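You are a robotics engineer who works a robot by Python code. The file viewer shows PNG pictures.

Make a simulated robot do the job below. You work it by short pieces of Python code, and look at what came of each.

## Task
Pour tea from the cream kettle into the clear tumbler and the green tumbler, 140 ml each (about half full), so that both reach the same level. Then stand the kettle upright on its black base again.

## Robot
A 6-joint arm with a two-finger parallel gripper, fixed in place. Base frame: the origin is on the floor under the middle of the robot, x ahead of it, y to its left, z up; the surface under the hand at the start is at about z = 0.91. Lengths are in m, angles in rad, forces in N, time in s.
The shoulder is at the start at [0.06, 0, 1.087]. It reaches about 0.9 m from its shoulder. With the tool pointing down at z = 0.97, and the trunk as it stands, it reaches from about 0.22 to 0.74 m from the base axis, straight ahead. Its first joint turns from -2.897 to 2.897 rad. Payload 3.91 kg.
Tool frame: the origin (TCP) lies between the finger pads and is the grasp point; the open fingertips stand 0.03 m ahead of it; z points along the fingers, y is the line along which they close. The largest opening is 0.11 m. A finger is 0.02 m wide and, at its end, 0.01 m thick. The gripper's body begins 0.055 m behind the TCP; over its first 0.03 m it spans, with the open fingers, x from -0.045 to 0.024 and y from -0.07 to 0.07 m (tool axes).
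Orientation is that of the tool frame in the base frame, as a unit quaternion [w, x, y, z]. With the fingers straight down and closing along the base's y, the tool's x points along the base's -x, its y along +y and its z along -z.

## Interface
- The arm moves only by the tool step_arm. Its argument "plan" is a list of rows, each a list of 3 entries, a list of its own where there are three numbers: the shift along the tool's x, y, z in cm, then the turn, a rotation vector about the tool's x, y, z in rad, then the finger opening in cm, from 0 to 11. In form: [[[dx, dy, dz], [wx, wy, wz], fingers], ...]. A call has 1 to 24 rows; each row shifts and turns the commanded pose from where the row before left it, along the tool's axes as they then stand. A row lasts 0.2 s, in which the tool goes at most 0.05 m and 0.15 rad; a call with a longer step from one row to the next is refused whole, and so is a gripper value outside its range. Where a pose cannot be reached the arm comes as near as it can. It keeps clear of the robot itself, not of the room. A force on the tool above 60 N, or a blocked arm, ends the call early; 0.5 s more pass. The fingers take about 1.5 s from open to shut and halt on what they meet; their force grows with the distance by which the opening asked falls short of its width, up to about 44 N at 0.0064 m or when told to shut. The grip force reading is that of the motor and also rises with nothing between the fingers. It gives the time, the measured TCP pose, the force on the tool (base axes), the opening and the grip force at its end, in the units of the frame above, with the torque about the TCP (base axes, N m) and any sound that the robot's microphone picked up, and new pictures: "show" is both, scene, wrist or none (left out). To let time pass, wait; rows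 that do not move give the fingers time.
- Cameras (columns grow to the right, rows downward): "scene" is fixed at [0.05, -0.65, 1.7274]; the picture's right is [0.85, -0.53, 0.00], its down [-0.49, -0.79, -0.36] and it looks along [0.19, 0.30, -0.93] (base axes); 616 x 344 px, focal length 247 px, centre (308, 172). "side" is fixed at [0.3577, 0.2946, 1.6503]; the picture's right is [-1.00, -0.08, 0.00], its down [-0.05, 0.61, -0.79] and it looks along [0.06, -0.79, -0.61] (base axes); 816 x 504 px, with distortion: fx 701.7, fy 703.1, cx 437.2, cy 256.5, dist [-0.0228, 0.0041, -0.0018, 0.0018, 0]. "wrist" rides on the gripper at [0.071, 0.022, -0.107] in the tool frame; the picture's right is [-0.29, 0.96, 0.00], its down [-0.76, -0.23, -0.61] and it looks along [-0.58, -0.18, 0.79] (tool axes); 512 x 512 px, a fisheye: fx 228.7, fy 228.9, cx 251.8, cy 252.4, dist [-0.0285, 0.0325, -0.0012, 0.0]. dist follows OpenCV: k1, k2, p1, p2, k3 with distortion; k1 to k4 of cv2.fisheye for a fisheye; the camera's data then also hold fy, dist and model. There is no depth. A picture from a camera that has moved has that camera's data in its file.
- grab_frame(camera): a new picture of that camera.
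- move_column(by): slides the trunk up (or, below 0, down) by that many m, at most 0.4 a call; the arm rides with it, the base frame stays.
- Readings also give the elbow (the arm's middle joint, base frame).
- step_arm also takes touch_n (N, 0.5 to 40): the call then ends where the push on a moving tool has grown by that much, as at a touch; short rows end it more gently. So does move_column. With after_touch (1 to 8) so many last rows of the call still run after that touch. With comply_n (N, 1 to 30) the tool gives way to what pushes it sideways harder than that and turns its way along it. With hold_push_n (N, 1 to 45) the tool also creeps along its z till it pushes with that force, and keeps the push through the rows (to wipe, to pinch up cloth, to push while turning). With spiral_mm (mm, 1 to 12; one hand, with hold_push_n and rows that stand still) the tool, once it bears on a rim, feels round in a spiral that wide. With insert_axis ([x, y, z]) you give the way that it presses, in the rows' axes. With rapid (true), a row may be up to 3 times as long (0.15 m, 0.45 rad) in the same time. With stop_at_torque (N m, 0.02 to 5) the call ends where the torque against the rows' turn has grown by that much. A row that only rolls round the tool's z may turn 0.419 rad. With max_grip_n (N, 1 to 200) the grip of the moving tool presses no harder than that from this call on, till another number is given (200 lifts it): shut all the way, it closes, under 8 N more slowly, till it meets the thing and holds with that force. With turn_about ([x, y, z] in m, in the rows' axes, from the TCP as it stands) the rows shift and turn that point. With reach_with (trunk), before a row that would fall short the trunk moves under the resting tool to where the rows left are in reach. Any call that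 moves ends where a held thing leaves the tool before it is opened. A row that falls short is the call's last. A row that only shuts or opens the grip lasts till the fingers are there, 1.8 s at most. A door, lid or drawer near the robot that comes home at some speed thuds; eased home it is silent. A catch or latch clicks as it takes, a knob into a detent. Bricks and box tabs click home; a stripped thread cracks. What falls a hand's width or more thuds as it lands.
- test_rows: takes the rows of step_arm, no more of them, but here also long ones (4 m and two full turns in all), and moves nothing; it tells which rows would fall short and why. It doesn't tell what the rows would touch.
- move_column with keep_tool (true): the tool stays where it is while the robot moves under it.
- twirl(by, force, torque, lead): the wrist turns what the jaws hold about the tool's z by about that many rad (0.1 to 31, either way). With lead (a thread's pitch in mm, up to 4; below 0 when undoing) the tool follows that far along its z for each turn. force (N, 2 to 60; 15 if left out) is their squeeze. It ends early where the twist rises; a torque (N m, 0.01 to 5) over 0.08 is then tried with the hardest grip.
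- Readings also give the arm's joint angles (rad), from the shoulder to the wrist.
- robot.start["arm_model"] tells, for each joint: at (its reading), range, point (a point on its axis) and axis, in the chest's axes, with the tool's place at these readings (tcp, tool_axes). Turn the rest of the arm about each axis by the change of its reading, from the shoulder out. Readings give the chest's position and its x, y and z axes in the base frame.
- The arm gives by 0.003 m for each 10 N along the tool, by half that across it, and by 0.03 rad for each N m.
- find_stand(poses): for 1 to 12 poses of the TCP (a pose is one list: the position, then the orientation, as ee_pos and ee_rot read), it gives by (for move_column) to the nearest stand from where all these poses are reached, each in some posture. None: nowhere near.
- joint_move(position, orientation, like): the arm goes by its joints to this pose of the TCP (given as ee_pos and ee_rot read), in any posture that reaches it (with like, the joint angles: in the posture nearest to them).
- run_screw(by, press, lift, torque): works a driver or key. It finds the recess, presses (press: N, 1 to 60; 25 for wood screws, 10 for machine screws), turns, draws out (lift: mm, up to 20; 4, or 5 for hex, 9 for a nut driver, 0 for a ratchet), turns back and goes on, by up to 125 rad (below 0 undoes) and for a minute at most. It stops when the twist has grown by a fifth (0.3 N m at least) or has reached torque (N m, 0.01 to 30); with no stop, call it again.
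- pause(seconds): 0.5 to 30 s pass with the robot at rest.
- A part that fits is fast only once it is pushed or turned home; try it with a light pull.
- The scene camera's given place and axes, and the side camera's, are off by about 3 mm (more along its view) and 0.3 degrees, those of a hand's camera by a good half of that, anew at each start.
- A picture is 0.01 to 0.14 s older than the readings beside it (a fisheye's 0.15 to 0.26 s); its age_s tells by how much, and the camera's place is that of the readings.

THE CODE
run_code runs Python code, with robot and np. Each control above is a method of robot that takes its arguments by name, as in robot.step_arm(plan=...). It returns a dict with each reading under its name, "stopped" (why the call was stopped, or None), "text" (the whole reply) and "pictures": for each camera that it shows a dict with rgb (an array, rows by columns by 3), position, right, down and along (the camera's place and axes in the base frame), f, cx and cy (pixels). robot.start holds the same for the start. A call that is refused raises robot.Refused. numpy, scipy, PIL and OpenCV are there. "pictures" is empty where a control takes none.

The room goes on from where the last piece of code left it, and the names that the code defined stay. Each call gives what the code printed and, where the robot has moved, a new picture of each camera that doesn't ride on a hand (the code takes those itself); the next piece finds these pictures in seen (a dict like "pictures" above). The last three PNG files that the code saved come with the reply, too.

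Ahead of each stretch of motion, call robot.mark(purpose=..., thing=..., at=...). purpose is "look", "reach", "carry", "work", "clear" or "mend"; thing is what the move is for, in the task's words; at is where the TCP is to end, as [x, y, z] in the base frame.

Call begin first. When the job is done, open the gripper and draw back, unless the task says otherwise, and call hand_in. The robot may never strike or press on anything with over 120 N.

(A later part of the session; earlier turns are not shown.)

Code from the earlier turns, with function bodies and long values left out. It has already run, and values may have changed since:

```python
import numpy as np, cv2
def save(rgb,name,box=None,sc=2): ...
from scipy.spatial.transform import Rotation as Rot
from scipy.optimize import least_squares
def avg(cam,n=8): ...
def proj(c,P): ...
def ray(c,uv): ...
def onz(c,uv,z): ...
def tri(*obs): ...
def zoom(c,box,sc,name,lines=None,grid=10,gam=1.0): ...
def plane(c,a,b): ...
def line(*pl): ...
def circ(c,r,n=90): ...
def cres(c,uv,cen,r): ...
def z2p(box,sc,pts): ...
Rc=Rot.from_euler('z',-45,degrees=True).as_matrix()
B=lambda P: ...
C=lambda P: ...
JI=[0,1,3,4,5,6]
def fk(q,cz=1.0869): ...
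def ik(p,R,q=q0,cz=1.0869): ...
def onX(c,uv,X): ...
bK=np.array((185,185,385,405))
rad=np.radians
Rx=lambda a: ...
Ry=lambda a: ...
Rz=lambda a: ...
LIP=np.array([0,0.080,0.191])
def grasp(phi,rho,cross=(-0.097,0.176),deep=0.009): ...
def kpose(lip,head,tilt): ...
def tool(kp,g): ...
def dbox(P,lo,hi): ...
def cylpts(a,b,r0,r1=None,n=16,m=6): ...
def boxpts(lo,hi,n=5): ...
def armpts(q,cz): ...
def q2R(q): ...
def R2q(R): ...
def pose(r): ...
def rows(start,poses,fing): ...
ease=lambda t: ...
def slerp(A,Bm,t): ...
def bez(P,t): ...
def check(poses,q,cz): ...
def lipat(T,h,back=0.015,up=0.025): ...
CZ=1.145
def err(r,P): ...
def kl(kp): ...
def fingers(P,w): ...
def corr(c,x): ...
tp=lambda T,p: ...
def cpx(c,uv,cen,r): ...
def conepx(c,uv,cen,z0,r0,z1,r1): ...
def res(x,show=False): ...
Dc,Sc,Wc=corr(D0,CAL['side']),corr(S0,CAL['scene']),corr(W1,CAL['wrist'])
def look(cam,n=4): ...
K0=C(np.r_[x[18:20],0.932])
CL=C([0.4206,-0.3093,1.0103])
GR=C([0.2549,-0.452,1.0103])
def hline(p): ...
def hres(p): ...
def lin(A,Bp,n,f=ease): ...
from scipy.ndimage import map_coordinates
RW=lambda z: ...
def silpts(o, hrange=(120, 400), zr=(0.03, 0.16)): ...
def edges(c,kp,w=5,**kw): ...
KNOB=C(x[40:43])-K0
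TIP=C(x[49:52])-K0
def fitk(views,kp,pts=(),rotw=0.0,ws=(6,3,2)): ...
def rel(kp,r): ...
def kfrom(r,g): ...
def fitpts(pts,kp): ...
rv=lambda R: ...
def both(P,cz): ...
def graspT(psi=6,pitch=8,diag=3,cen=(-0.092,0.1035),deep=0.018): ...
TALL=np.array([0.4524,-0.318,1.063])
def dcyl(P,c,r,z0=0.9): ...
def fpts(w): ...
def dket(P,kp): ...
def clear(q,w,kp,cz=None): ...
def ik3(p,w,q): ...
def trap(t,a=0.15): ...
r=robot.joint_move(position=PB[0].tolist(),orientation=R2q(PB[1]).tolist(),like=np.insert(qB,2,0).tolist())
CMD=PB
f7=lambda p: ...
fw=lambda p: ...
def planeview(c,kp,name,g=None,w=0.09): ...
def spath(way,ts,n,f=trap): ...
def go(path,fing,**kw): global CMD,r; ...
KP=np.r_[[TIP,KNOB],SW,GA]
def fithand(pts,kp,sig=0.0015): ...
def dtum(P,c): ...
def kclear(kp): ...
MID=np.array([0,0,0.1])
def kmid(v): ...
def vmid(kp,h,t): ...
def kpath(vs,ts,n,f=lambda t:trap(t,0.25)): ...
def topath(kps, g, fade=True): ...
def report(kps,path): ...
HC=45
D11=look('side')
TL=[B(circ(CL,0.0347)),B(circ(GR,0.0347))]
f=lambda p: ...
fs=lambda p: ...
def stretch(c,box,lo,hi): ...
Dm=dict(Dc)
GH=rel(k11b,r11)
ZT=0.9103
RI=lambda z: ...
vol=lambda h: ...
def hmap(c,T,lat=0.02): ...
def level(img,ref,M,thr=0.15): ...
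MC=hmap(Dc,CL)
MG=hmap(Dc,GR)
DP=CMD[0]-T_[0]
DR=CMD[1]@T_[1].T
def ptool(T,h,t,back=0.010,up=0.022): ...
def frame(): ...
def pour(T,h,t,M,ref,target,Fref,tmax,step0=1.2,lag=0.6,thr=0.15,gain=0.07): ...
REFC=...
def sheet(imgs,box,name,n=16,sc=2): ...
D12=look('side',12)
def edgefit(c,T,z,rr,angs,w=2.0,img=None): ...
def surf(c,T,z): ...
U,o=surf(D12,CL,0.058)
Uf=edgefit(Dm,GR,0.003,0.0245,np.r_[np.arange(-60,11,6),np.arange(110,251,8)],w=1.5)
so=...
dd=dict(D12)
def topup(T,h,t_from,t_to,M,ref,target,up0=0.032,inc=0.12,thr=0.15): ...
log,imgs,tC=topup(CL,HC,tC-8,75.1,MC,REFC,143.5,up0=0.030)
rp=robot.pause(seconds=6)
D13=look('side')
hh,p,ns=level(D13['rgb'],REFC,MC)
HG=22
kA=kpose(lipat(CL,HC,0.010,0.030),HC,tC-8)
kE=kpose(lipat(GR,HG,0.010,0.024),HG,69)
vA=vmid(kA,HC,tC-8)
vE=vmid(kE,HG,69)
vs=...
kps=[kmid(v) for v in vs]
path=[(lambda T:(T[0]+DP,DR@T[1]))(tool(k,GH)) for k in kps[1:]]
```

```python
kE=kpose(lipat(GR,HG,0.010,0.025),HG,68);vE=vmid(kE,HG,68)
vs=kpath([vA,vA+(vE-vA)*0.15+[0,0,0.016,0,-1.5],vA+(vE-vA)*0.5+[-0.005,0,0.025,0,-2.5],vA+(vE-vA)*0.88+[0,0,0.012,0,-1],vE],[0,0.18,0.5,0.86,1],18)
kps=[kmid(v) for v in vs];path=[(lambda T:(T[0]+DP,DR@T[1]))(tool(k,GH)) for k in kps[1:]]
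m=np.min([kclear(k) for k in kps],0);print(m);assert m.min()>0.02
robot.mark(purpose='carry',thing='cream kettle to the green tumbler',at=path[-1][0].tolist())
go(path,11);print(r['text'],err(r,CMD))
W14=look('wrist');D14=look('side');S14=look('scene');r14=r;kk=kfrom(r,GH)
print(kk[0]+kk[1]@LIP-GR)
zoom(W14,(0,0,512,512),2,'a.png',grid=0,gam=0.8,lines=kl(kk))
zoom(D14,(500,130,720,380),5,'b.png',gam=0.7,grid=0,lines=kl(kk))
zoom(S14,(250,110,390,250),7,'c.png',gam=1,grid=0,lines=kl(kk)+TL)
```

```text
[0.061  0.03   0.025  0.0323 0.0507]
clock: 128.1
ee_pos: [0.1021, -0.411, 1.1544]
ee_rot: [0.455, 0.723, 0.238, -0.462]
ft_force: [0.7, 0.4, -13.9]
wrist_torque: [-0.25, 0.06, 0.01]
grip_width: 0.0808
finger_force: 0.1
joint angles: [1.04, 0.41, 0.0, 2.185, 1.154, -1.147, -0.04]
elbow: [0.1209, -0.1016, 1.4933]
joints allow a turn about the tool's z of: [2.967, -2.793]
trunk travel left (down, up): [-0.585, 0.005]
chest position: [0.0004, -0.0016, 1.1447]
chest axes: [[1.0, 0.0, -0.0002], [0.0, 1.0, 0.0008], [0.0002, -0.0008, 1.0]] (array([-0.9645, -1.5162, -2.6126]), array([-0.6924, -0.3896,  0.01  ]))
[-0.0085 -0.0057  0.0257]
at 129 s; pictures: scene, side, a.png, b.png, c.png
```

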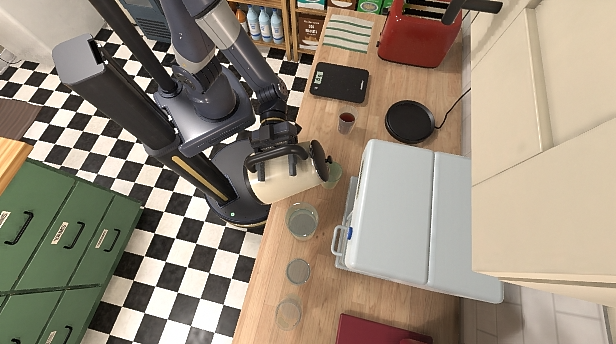

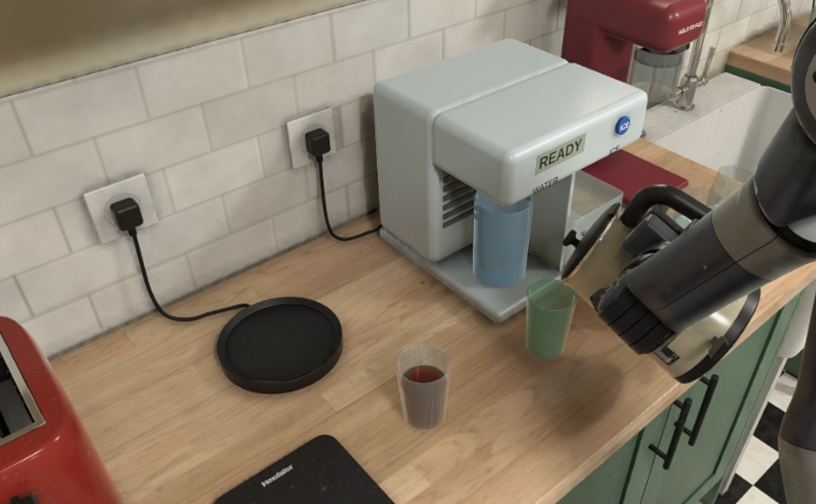

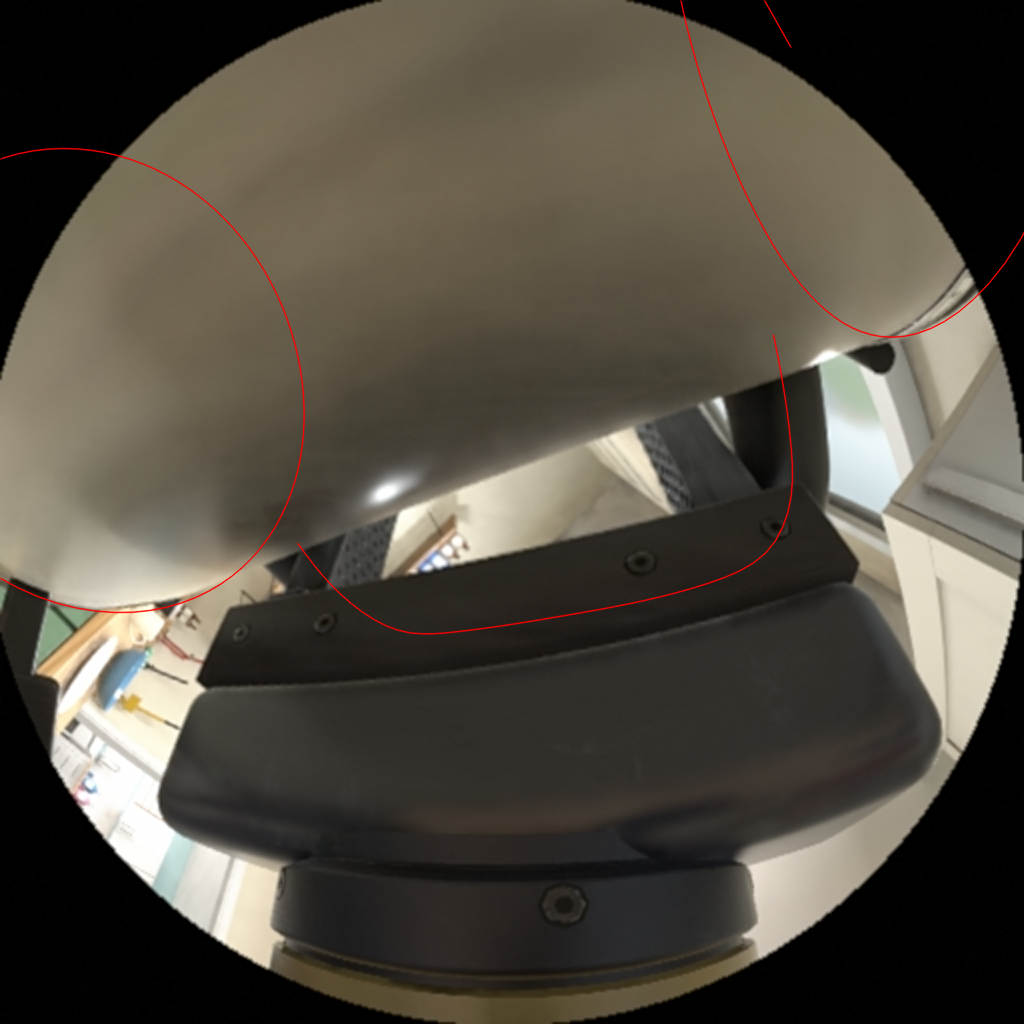

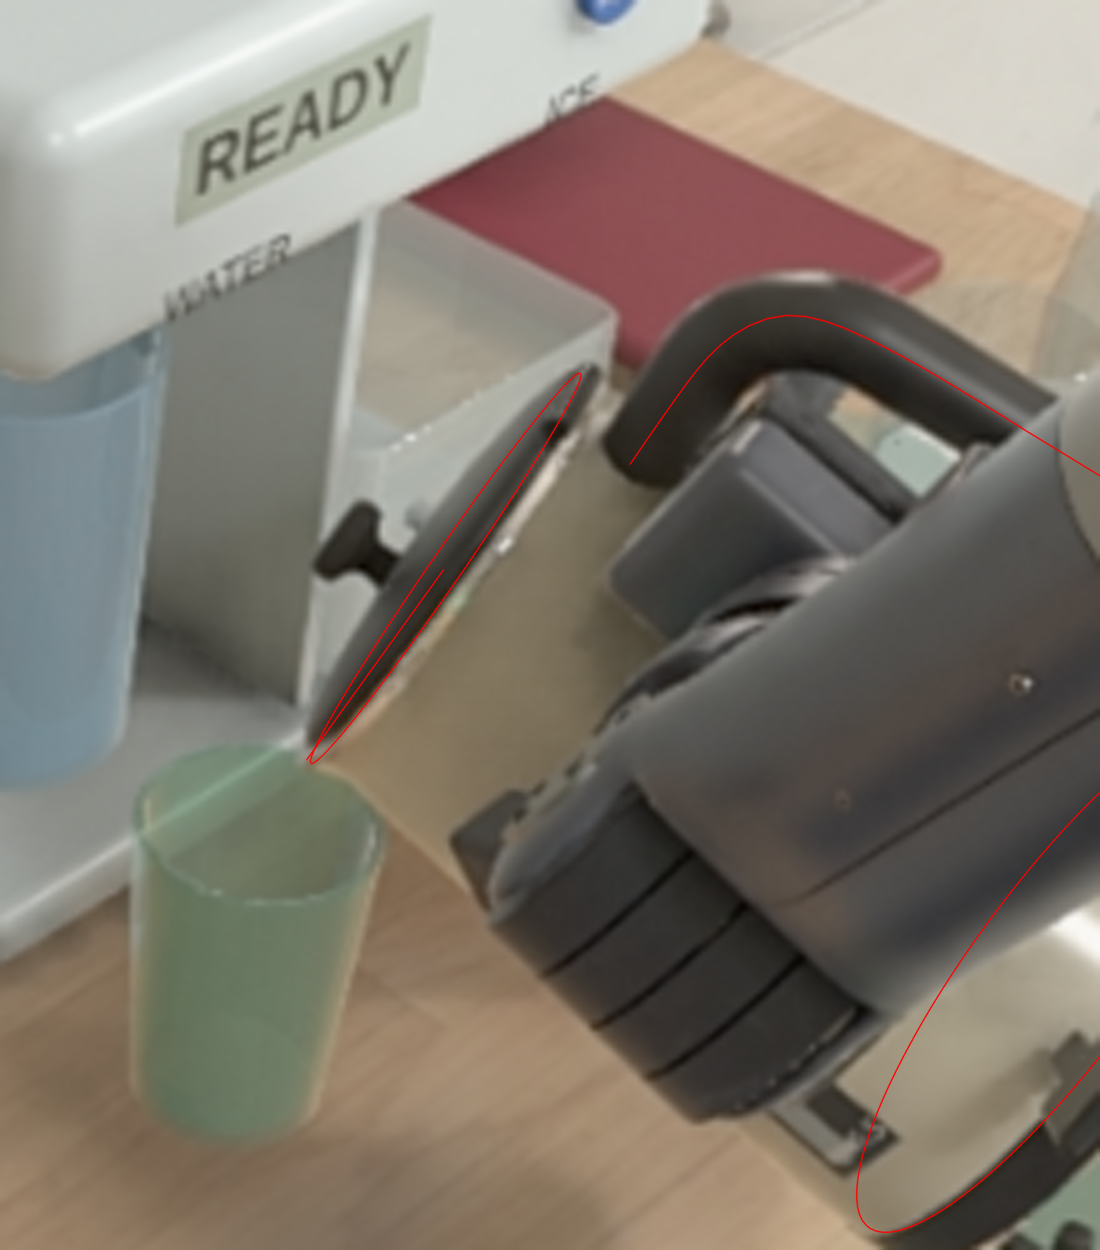

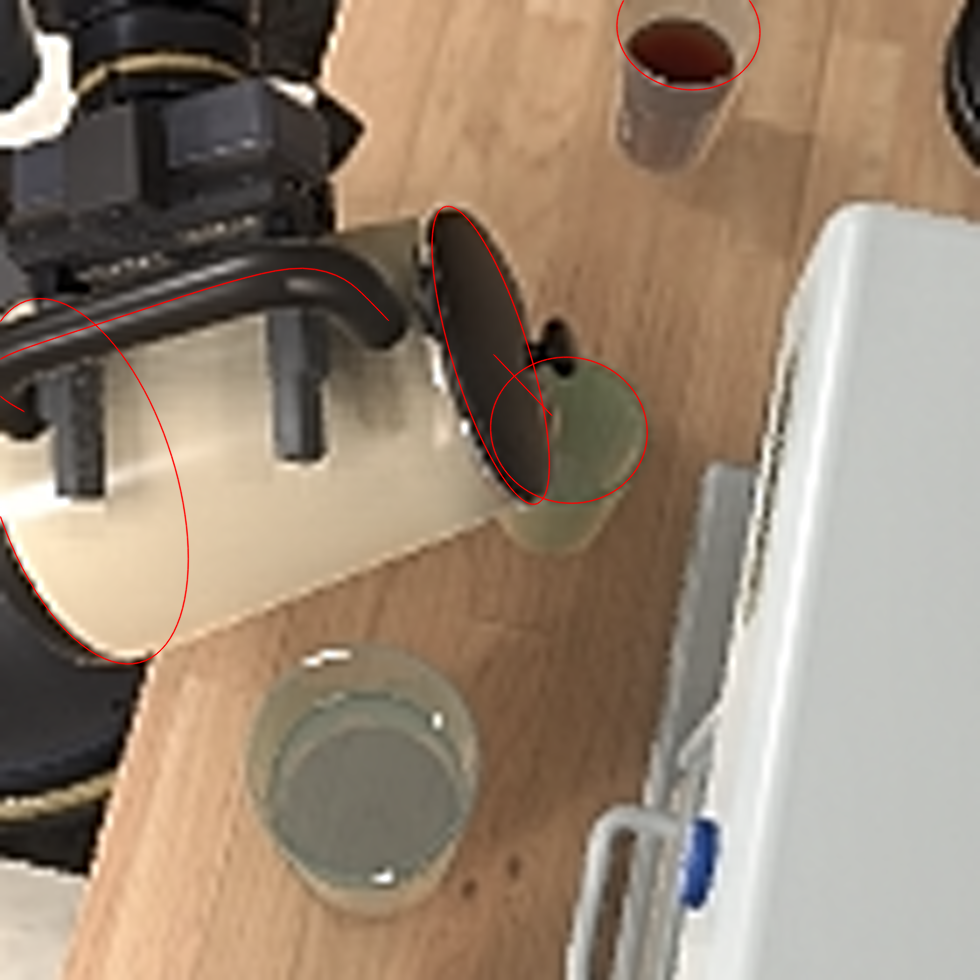

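```python
q=np.array(r['joint angles'])[JI]
def occl(P,box=(500,240,640,380)):
    qq,e=ik(*P,q,CZ);Pp,R,pts,ax=fk(qq,CZ);w=pts[4]-[0,0,0.002];m=np.zeros((504,816),np.uint8)
    for A in [cylpts(w-ax[4]*0.040,w+ax[4]*0.040,0.029,n=32),cylpts(w-ax[3]*0.03,w-ax[3]*0.25,0.038,0.04),boxpts((0.066,0.008,-0.125),(0.094,0.036,-0.1))@R.T+Pp,cylpts(np.array([0,0,-0.11]),np.array([0,0,-0.17]),0.037)@R.T+Pp]:
        cv2.fillConvexPoly(m,cv2.convexHull(np.round(proj(Dc,A)).astype(np.int32)),1)
    return m
tiles=[]
for h,t in[(22,68),(22,81),(26,81),(28,81),(15,81),(8,81)]:
    m=occl(ptool(GR,h,t));im=D14['rgb'].copy();im[m>0]=im[m>0]*0.5+[100,0,0];tiles.append(im[230:380,500:650])
    print(h,t,kclear(kpose(lipat(GR,h,0.01,0.022),h,t)).round(3),np.where(m[285:310].any(0))[0].min())
save(np.vstack([np.hstack(tiles[:3]),np.hstack(tiles[3:])]),'a.png',sc=3)
b=np.array((250,110,0,0));U=z2p(b,7,[(246,755),(360,645),(478,760),(280,678),(445,680)])
so=least_squares(lambda p:np.r_[cpx(S14,U,B(p[:3]),p[3]),cpx(Dc,np.array([(632,228),(698,233),(662,211.5)]),B(p[:3]),p[3])],np.r_[TALL,0.047],x_scale=0.01);print(so.x,so.fun.round(1))
print(MG['X'][MG['L']>0.01].mean(),MG['X'][MG['L']<-0.01].mean())
```

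```text
22 68 [0.073 0.17  0.022 0.032 0.048] 586
22 81 [0.06  0.165 0.022 0.035 0.091] 573
26 81 [0.06  0.168 0.022 0.026 0.091] 580
28 81 [0.058 0.169 0.022 0.021 0.091] 584
15 81 [0.06  0.161 0.022 0.05  0.091] 551
8 81 [0.059 0.157 0.022 0.063 0.091] 527
[ 0.4491 -0.3134  1.0672  0.0456] [-0.5  0.1 -0.5  0.  -0.1  0.3  0.2  0.1]
558.7474949899799 537.7212121212121
at 129 s; pictures: a.png
```

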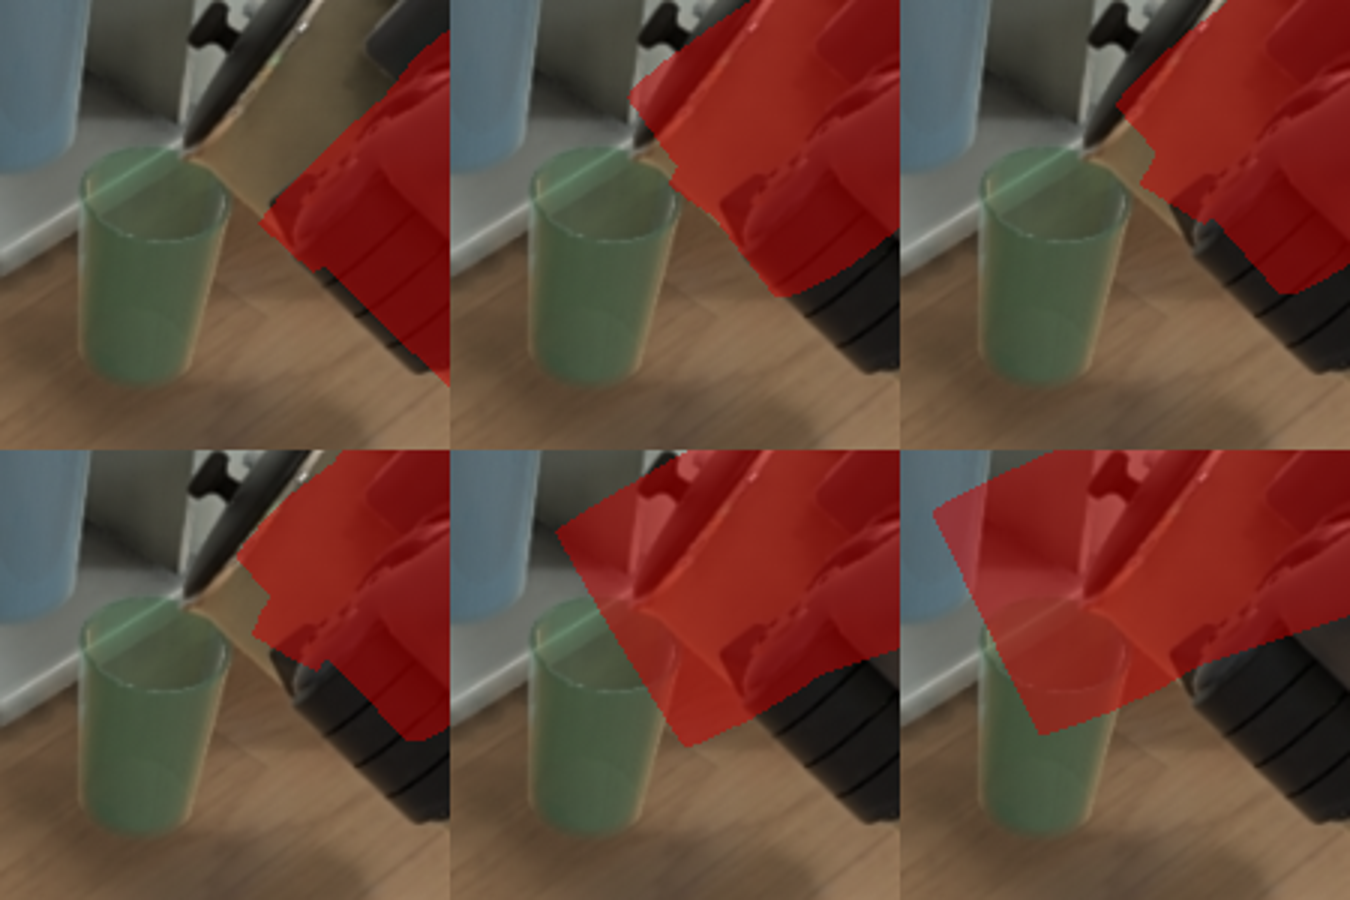

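```python
REFG=D14['rgb'];HG=23
robot.mark(purpose='work',thing='tea into the green tumbler',at=ptool(GR,HG,80)[0].tolist())
ts_=np.r_[68.4,69.3,70.5,71.8,73,74,74.8,75.4,75.8,76.1,np.linspace(76.3,78.3,14)]
log=[];imgs=[];t=ts_[-1];why=''
try:
    go([ptool(GR,22+min(1,i/6),a,back=0.010+0.002*min(1,i/6),up=0.025-0.004*min(1,i/6)) for i,a in enumerate(ts_)],11)
    while True:
        im=frame();hh,p,ns=level(im,REFG,MG,0.08);V=vol(hh);tc=r['clock'];k=max(0,len(log)-2)
        Q=(V-log[k][3])/(tc-log[k][0]) if log else 15
        log.append((tc,t,hh*1000,V,Q,p[0],r['ft_force'][2]));imgs.append(im)
        if V<20: why='no level seen';break
        if V+0.25*Q>=144.5: why='level';break
        if len(log)>32 or r['stopped']: why='time/stop';break
        Qd=np.clip((145-V)/3,5,15)
        t=min(80.9,t+np.clip(0.014*Qd+0.035*(Qd-Q),-0.3,0.35)+0.003);go([ptool(GR,HG,t,0.012,0.021)],11)
finally:
    go([ptool(GR,HG,t-d,0.012,0.021+0.001*d) for d in(3,6,8)],11)
tG=t;print(why);print(np.array(log).round(2))
rp=robot.pause(seconds=6);print(rp['clock'],rp['mean force'],rp['grip_width']);F2=rp['mean force'][2]
D15=look('side');hh,p,ns=level(D15['rgb'],REFG,MG,0.08);print(hh,vol(hh),surf(D15,GR,hh+0.002)[1],surf(D15,CL,0.066)[1])
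sheet(imgs,(515,260,600,370),'a.png',24)
zoom(D15,(385,260,605,440),6,'b.png',grid=0)
```

```text
level
[[134.    78.3   19.75  34.65  15.     0.21 -12.4 ]
 [134.3   78.51  22.44  40.57  19.74   0.22 -12.4 ]
 [134.7   78.56  26.35  49.35  21.     0.22 -12.8 ]
 [135.1   78.56  28.75  54.85  17.84   0.22 -12.8 ]
 [135.9   78.68  32.13  62.75  11.17   0.23 -12.2 ]
 [136.5   79.02  35.96  71.88  12.16   0.23 -12.6 ]
 [137.    79.34  37.96  76.75  12.72   0.23 -12.2 ]
 [137.6   79.63  41.52  85.53  12.41   0.23 -12.6 ]
 [138.3   79.93  43.83  91.34  11.23   0.23 -12.4 ]
 [138.9   80.28  48.3  102.81  13.29   0.24 -12.5 ]
 [139.6   80.5   54.13 118.21  20.66   0.24 -12.4 ]
 [140.    80.22  56.14 123.65  18.94   0.24 -12.4 ]
 [140.8   79.92  57.02 126.05   6.54   0.24 -12.8 ]
 [141.4   80.01  56.89 125.69   1.46   0.24 -13.  ]
 [142.2   80.28  59.   131.49   3.88   0.24 -11.8 ]
 [142.5   80.39  60.39 135.33   8.76   0.24 -12.3 ]
 [143.3   80.33  61.28 137.83   5.76   0.24 -12.  ]
 [143.6   80.38  61.07 137.24   1.74   0.24 -11.9 ]
 [144.4   80.56  61.8  139.28   1.32   0.24 -12.3 ]
 [144.9   80.76  63.2  143.24   4.61   0.24 -11.  ]
 [145.4   80.85  64.65 147.36   8.07   0.24 -12.  ]]
152.6 [0.07, 0.03, -11.88] 0.0813
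0.06431571893148474 146.39048061923782 [(0.028, np.float64(68.2)), (0.029, np.float64(67.2)), (0.03, np.float64(66.3))] [(0.028, np.float64(67.4)), (0.029, np.float64(66.3)), (0.03, np.float64(65.1))]
at 153 s; pictures: scene, side, a.png, b.png
```

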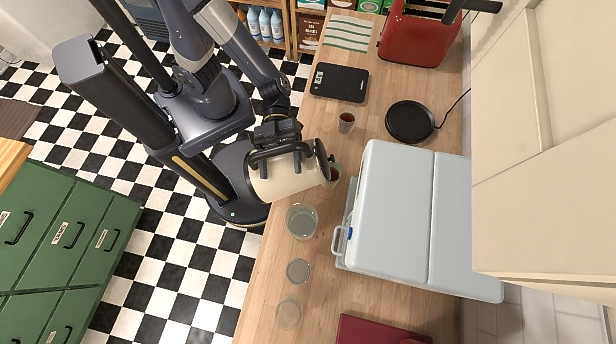

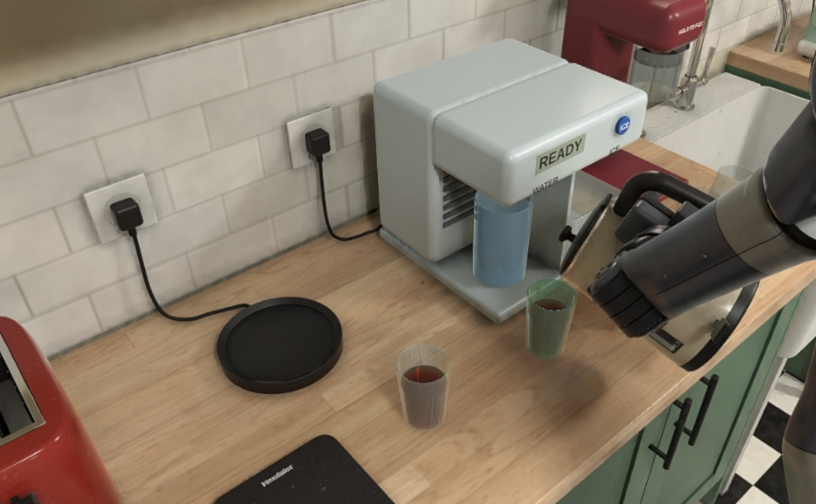

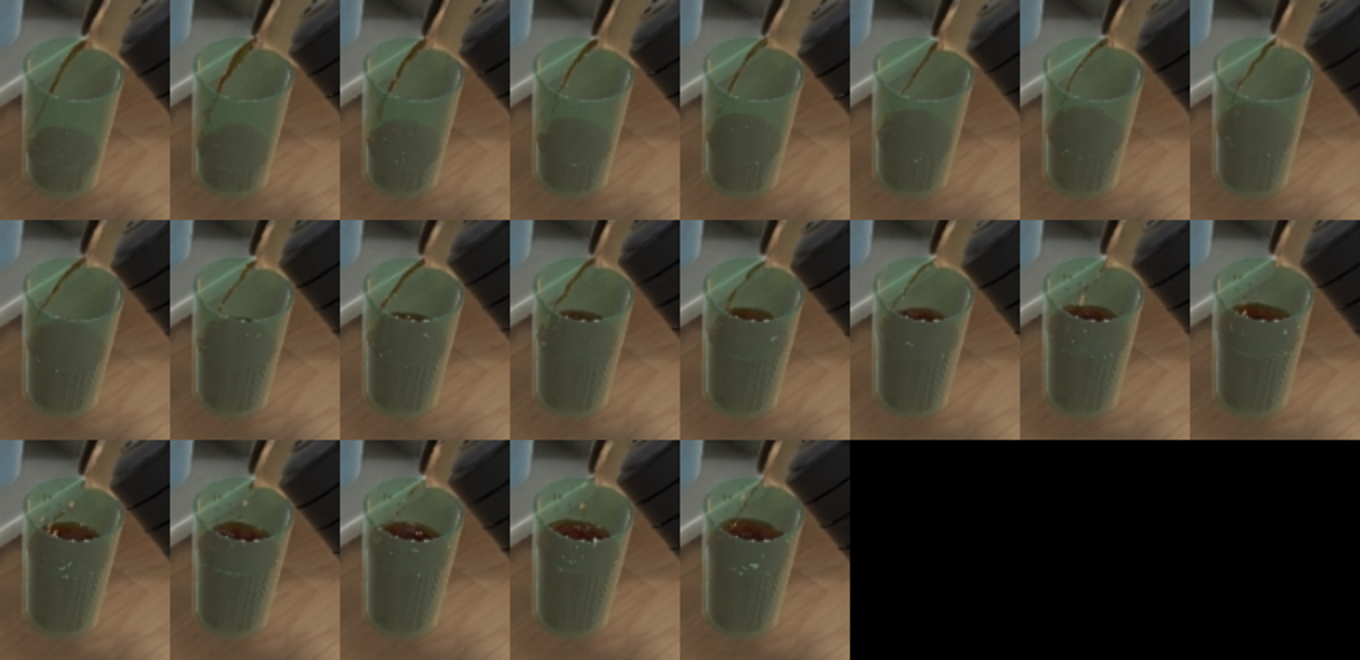

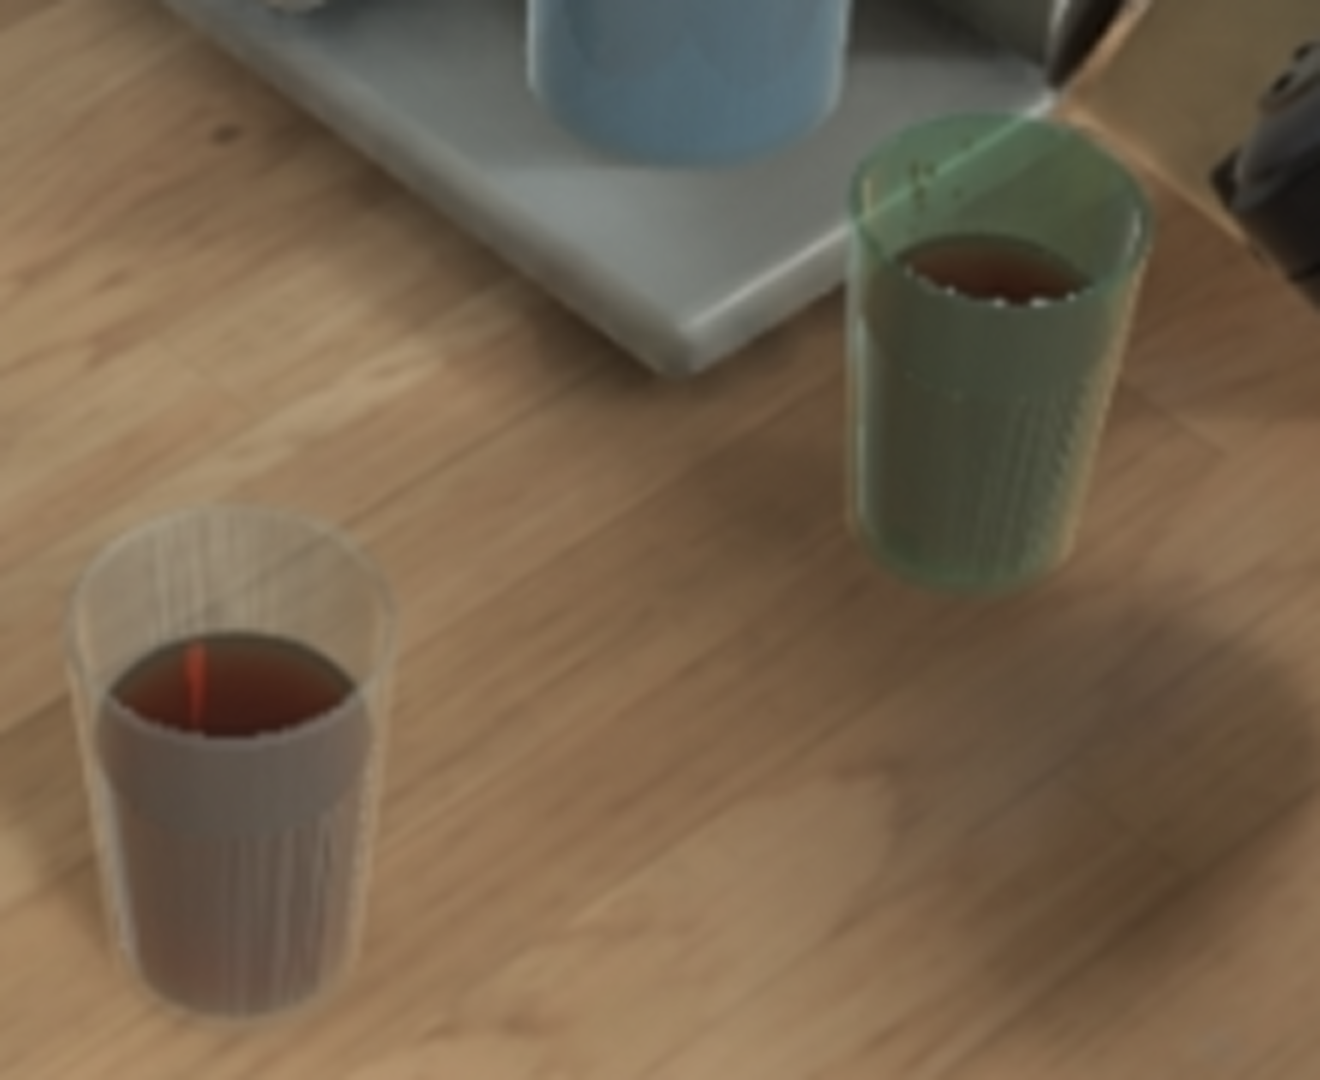

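```python
TALL=np.array([0.450,-0.314,1.067])
kA=kpose(lipat(GR,HG,0.012,0.029),HG,tG-8);vA=vmid(kA,HG,tG-8);print(vA)
vE=np.r_[K0+MID+[0,0,0.03],89,-1.2]
vs=kpath([vA,[0.395,-0.135,1.155,29,52],[0.50,0.02,1.19,54,18],[0.70,0.14,1.15,84,0],vE],[0,0.2,0.5,0.82,1],24,lambda t:trap(t,0.2))
kps=[kmid(v) for v in vs];path=[(lambda T:(T[0]+DP,DR@T[1]))(tool(k,GH)) for k in kps[1:]];report(kps,path)
print(robot.test_rows(plan=rows(CMD,path,11))['text'])
```

```text
[ 0.3871 -0.1873  1.0889 23.     72.8511]
lip [ 0.489 -0.143  1.042] tilt 72 [ 1.03  0.36  2.15  1.21 -1.11 -0.22] K [0.071 0.173 0.032 0.028 0.072] A 0.107 0.2 0.01
lip [ 0.49  -0.138  1.052] tilt 71 [ 1.02  0.33  2.16  1.21 -1.1  -0.21] K [0.071 0.174 0.041 0.031 0.076] A 0.112 0.6 0.03
lip [ 0.491 -0.131  1.067] tilt 68 [ 1.02  0.29  2.17  1.21 -1.08 -0.19] K [0.071 0.176 0.056 0.037 0.082] A 0.12 1.0 0.05
lip [ 0.493 -0.119  1.088] tilt 64 [ 1.01  0.23  2.19  1.22 -1.04 -0.16] K [0.071 0.18  0.067 0.045 0.091] A 0.13 1.3 0.07
lip [ 0.496 -0.103  1.115] tilt 59 [ 1.    0.16  2.2   1.23 -1.01 -0.12] K [0.07  0.181 0.077 0.054 0.102] A 0.14 1.6 0.09
lip [ 0.5   -0.082  1.142] tilt 53 [ 0.98  0.09  2.22  1.24 -0.97 -0.07] K [0.067 0.183 0.08  0.061 0.113] A 0.149 1.6 0.1
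lip [ 0.505 -0.056  1.167] tilt 47 [ 0.94  0.05  2.24  1.23 -0.93  0.01] K [0.063 0.178 0.072 0.069 0.122] A 0.155 1.8 0.11
lip [ 0.512 -0.026  1.189] tilt 41 [ 0.9   0.02  2.25  1.21 -0.9   0.12] K [0.063 0.158 0.058 0.081 0.129] A 0.152 2.1 0.12
lip [0.52  0.007 1.209] tilt 35 [ 0.86  0.02  2.25  1.16 -0.87  0.25] K [0.069 0.128 0.05  0.102 0.135] A 0.141 2.6 0.13
lip [0.531 0.041 1.226] tilt 29 [ 0.82  0.05  2.24  1.09 -0.84  0.41] K [0.07  0.091 0.058 0.127 0.141] A 0.124 3.1 0.13
lip [0.544 0.074 1.24 ] tilt 23 [ 0.78  0.1   2.21  0.99 -0.81  0.58] K [0.061 0.056 0.075 0.156 0.147] A 0.103 3.6 0.13
lip [0.561 0.104 1.252] tilt 18 [ 0.77  0.18  2.16  0.86 -0.78  0.76] K [0.055 0.051 0.092 0.189 0.152] A 0.085 4.1 0.13
lip [0.583 0.132 1.261] tilt 13 [ 0.76  0.27  2.09  0.71 -0.74  0.94] K [0.063 0.056 0.105 0.216 0.156] A 0.066 4.6 0.13
lip [0.607 0.156 1.266] tilt 9 [ 0.76  0.36  1.99  0.56 -0.7   1.11] K [0.077 0.065 0.123 0.235 0.159] A 0.075 4.8 0.12
lip [0.633 0.177 1.268] tilt 6 [ 0.76  0.47  1.88  0.4  -0.66  1.27] K [0.069 0.066 0.149 0.261 0.159] A 0.091 4.9 0.11
lip [0.659 0.194 1.265] tilt 4 [ 0.77  0.57  1.76  0.25 -0.63  1.42] K [0.084 0.062 0.174 0.291 0.155] A 0.093 4.7 0.1
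lip [0.684 0.208 1.257] tilt 2 [ 0.77  0.67  1.64  0.11 -0.6   1.56] K [0.099 0.067 0.196 0.321 0.147] A 0.103 4.4 0.08
lip [0.706 0.218 1.243] tilt 0 [ 0.77  0.77  1.53 -0.   -0.59  1.67] K [0.11  0.066 0.207 0.348 0.133] A 0.095 3.9 0.07
lip [0.722 0.226 1.224] tilt 1 [ 0.77  0.86  1.44 -0.08 -0.6   1.74] K [0.119 0.064 0.216 0.368 0.112] A 0.089 3.4 0.04
lip [0.734 0.231 1.201] tilt 1 [ 0.77  0.94  1.38 -0.12 -0.62  1.78] K [0.124 0.068 0.223 0.382 0.088] A 0.086 2.9 0.03
lip [0.742 0.234 1.181] tilt 1 [ 0.77  1.    1.33 -0.14 -0.63  1.79] K [0.127 0.076 0.229 0.391 0.068] A 0.07 2.3 0.01
lip [0.746 0.235 1.167] tilt 1 [ 0.77  1.04  1.3  -0.15 -0.64  1.8 ] K [0.129 0.083 0.235 0.397 0.053] A 0.055 1.6 0.01
lip [0.749 0.237 1.158] tilt 1 [ 0.77  1.06  1.28 -0.16 -0.65  1.8 ] K [0.13  0.087 0.238 0.4   0.044] A 0.047 1.0 0.0
lip [0.75  0.237 1.155] tilt 1 [ 0.77  1.07  1.27 -0.16 -0.65  1.8 ] K [0.131 0.089 0.239 0.401 0.041] A 0.044 0.3 0.0
every row is in reach
at 155 s; pictures: scene, side
```

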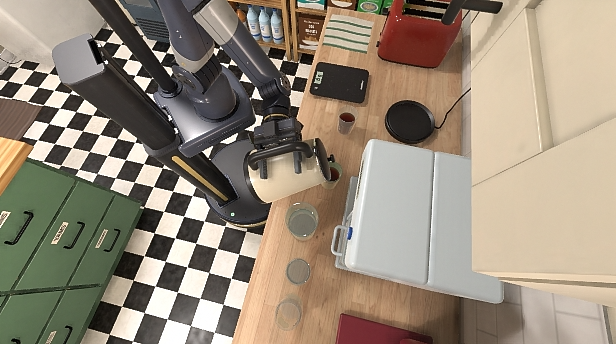

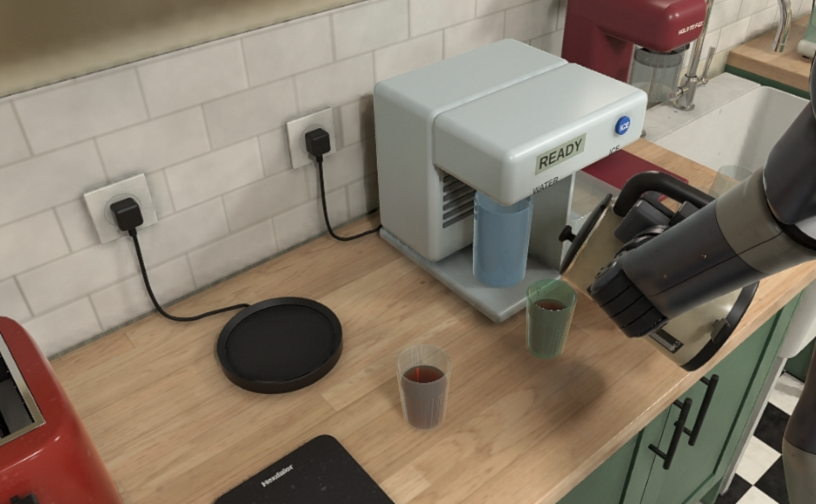

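```python
vE=np.r_[K0+MID+[0,0,0.024],89.5,-1.2]
vs=kpath([vA,[0.395,-0.135,1.15,29,52],[0.50,0.02,1.18,54,18],[0.70,0.14,1.14,84,0],vE],[0,0.18,0.48,0.82,1],24,lambda t:trap(t,0.2))
kps=[kmid(v) for v in vs];path=[(lambda T:(T[0]+DP,DR@T[1]))(tool(k,GH)) for k in kps[1:]]
m=np.min([kclear(k) for k in kps],0);print(m);assert m.min()>0.025
robot.mark(purpose='carry',thing='cream kettle to its black base',at=tool((K0,np.eye(3)),GH)[0].tolist())
go(path,11);print(r['text'],err(r,CMD))
W16=look('wrist');D16=look('side');S16=look('scene');r16=r;kk=kfrom(r,GH);print(kk[0]-K0,rv(kk[1]))
zoom(D16,(185,165,385,405),5,'a.png',gam=0.7,grid=0,lines=kl(kk))
zoom(S16,(370,50,475,155),9,'b.png',gam=0.8,grid=0,lines=kl(kk))
```

```text
[0.0563 0.0409 0.029  0.0268 0.0354]
clock: 159.9
ee_pos: [0.5991, -0.4933, 1.0539]
ee_rot: [0.584, 0.688, 0.295, 0.314]
ft_force: [-0.4, 0.0, -12.5]
wrist_torque: [-0.72, 0.38, -0.02]
grip_width: 0.0813
finger_force: 0.0
joint angles: [0.77, 1.093, 0.0, 1.267, -0.159, -0.674, 1.772]
elbow: [0.284, -0.2133, 1.3389]
joints allow a turn about the tool's z of: [1.222, -4.712]
trunk travel left (down, up): [-0.585, 0.005]
chest position: [0.0017, -0.0017, 1.1449]
chest axes: [[1.0, 0.0, -0.0016], [0.0, 1.0, 0.0012], [0.0016, -0.0012, 1.0]] (array([ 3.2741,  1.829 , -3.1086]), array([-1.4996, -0.5453, -0.2594]))
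[0.0055 0.0019 0.0219] [ 0.2905 -0.5484 -0.657 ]
at 161 s; pictures: scene, side, a.png, b.png
```

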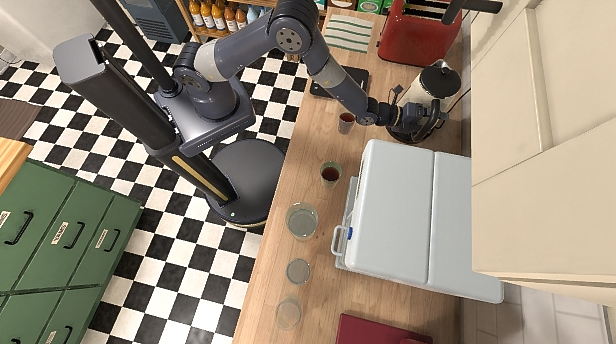

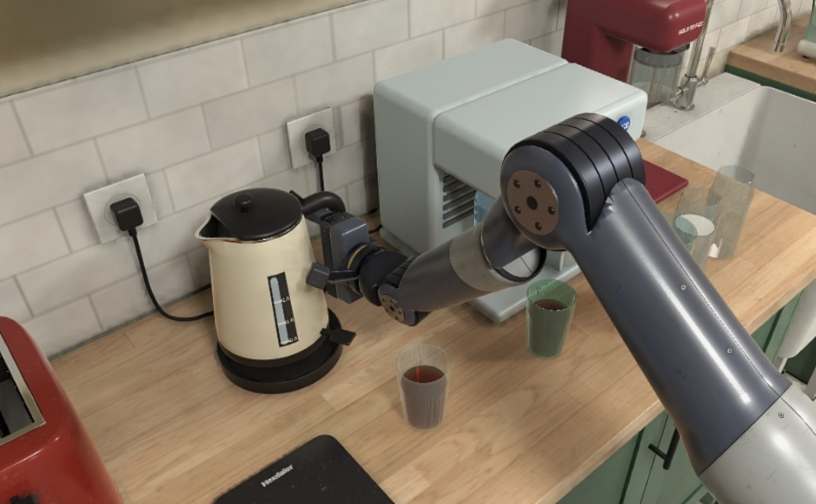

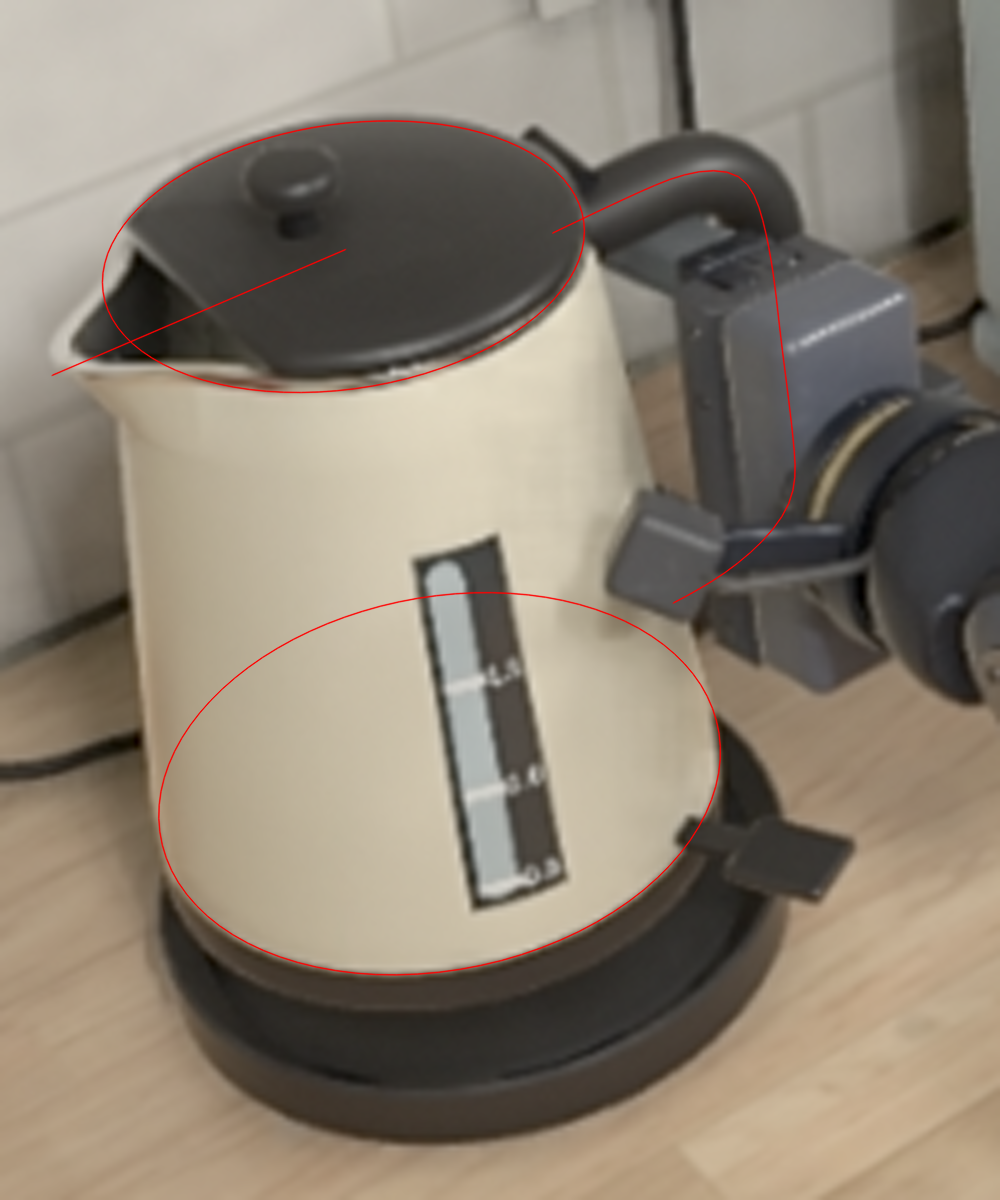

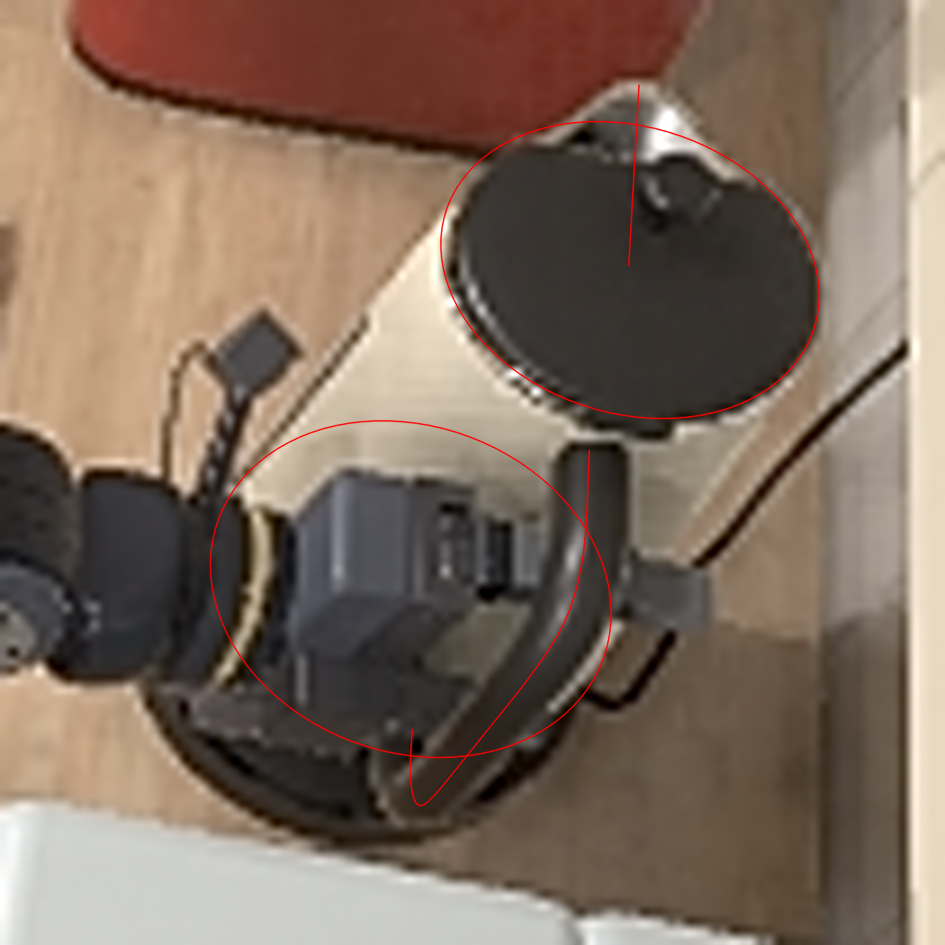

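```python
f=lambda p:z2p(np.array((185,165,0,0)),5,[p])[0];fs=lambda p:z2p(np.array((370,50,0,0)),9,[p])[0]
pts=[(D16,P,f(u)) for P,u in zip(KP,[(50,355),(292,177),(854,840),(821,902),(413,559),(497,535),(567,880),(473,912)])]+[(S16,TIP,fs((640,80))),(S16,KNOB,fs((683,187)))]
k16,e=fitpts(pts,kk);print(k16[0]-K0,rv(k16[1]),e)
f0=lambda p:z2p(bK,5,[p])[0]
p0=[(Dc,P,u) for P,u in zip(KP,[(201,256),(246.8,218),(360.5,344),(354,356),f0((440,542)),f0((523,517)),f0((596,843)),f0((505,878))])]+[(Sc,TIP,(434.3,64.6)),(Sc,KNOB,(439,75.5))]
k00,e=fitpts(p0,(K0,np.eye(3)));print('start',k00[0]-K0,rv(k00[1]),e)
kh=fithand(pts,kk);print(kh[0]-K0,rv(kh[1]))
```

```text
[0.0035 0.0025 0.0243] [ 1.0373  0.2574 -1.7678] [ 0.4  0.9 -0.3 -0.2  0.3  0.7 -0.6 -0.3 -0.  -0.6  0.2 -0.2  0.1 -0.2  0.  -0.1  0.7 -0.  -0.8 -0.1]
start [ 0.0015 -0.0018  0.0006] [-0.5804 -0.6905 -1.0234] [-0.2  0.2 -0.   0.3 -0.1  0.2 -0.6  0.   0.2 -0.2  0.2 -0.2  0.4 -0.   0.2 -0.   0.9 -0.3 -0.5 -0.1]
shift [-0.0007 -0.0012  0.0004] turn [ 0.95  0.96 -0.7 ] res [ 0.4  1.  -0.5 -0.2  0.1  0.7 -0.7 -0.4  0.  -0.7  0.2 -0.3  0.1 -0.1  0.   0.   0.7 -0.  -0.7 -0. ]
[0.0034 0.0033 0.024 ] [ 1.2457  0.4108 -1.345 ]
at 161 s; pictures: none, as the robot has not moved
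```

```python
kn=(K0+[0.0025,0.0038,0.0237],Rot.from_rotvec(rad([1.3,0.6,-1.0])).as_matrix())
gc=(kn[1].T@(C(CMD[0])-kn[0]),kn[1].T@Rc.T@CMD[1]);GE=rel(kn,r)
A=tool((K0+[0,0,0.012],np.eye(3)),gc);Bq=tool((K0,np.eye(3)),gc);E=(Bq[0]-[0,0,0.0032],Rc@Rx(-1.3)@Rc.T@Bq[1])
path=lin(CMD,A,3,lambda t:t)+lin(A,Bq,4,lambda t:t)+lin(Bq,E,2,lambda t:t)
go(path,11,touch_n=18);print(r['text'],err(r,CMD))
D17=look('side');W17=look('wrist');kk=kfrom(r,GE);print(kk[0]-K0,rv(kk[1]))
zoom(D17,(185,185,385,405),5,'a.png',gam=0.7)
zoom(W17,(0,0,512,512),2,'b.png',grid=0,gam=0.8)
```

```text
clock: 165.0
ee_pos: [0.5955, -0.4924, 1.0341]
ee_rot: [0.589, 0.678, 0.311, 0.313]
ft_force: [0.0, -0.3, -2.7]
wrist_torque: [-0.6, -0.09, 0.07]
grip_width: 0.0813
finger_force: 0.0
joint angles: [0.78, 1.14, 0.0, 1.257, -0.192, -0.724, 1.758]
elbow: [0.2849, -0.2267, 1.3242]
joints allow a turn about the tool's z of: [1.222, -4.712]
trunk travel left (down, up): [-0.585, 0.005]
chest position: [0.0012, 0.0001, 1.1444]
chest axes: [[1.0, -0.0001, -0.0008], [0.0001, 1.0, 0.0007], [0.0008, -0.0007, 1.0]] (array([2.1232, 1.0795, 1.7976]), array([-0.5065, -0.7238,  0.0974]))
[-0.0014 -0.0014  0.0012] [-0.3215 -0.1424  0.3518]
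at 166 s; pictures: scene, side, a.png, b.png
```

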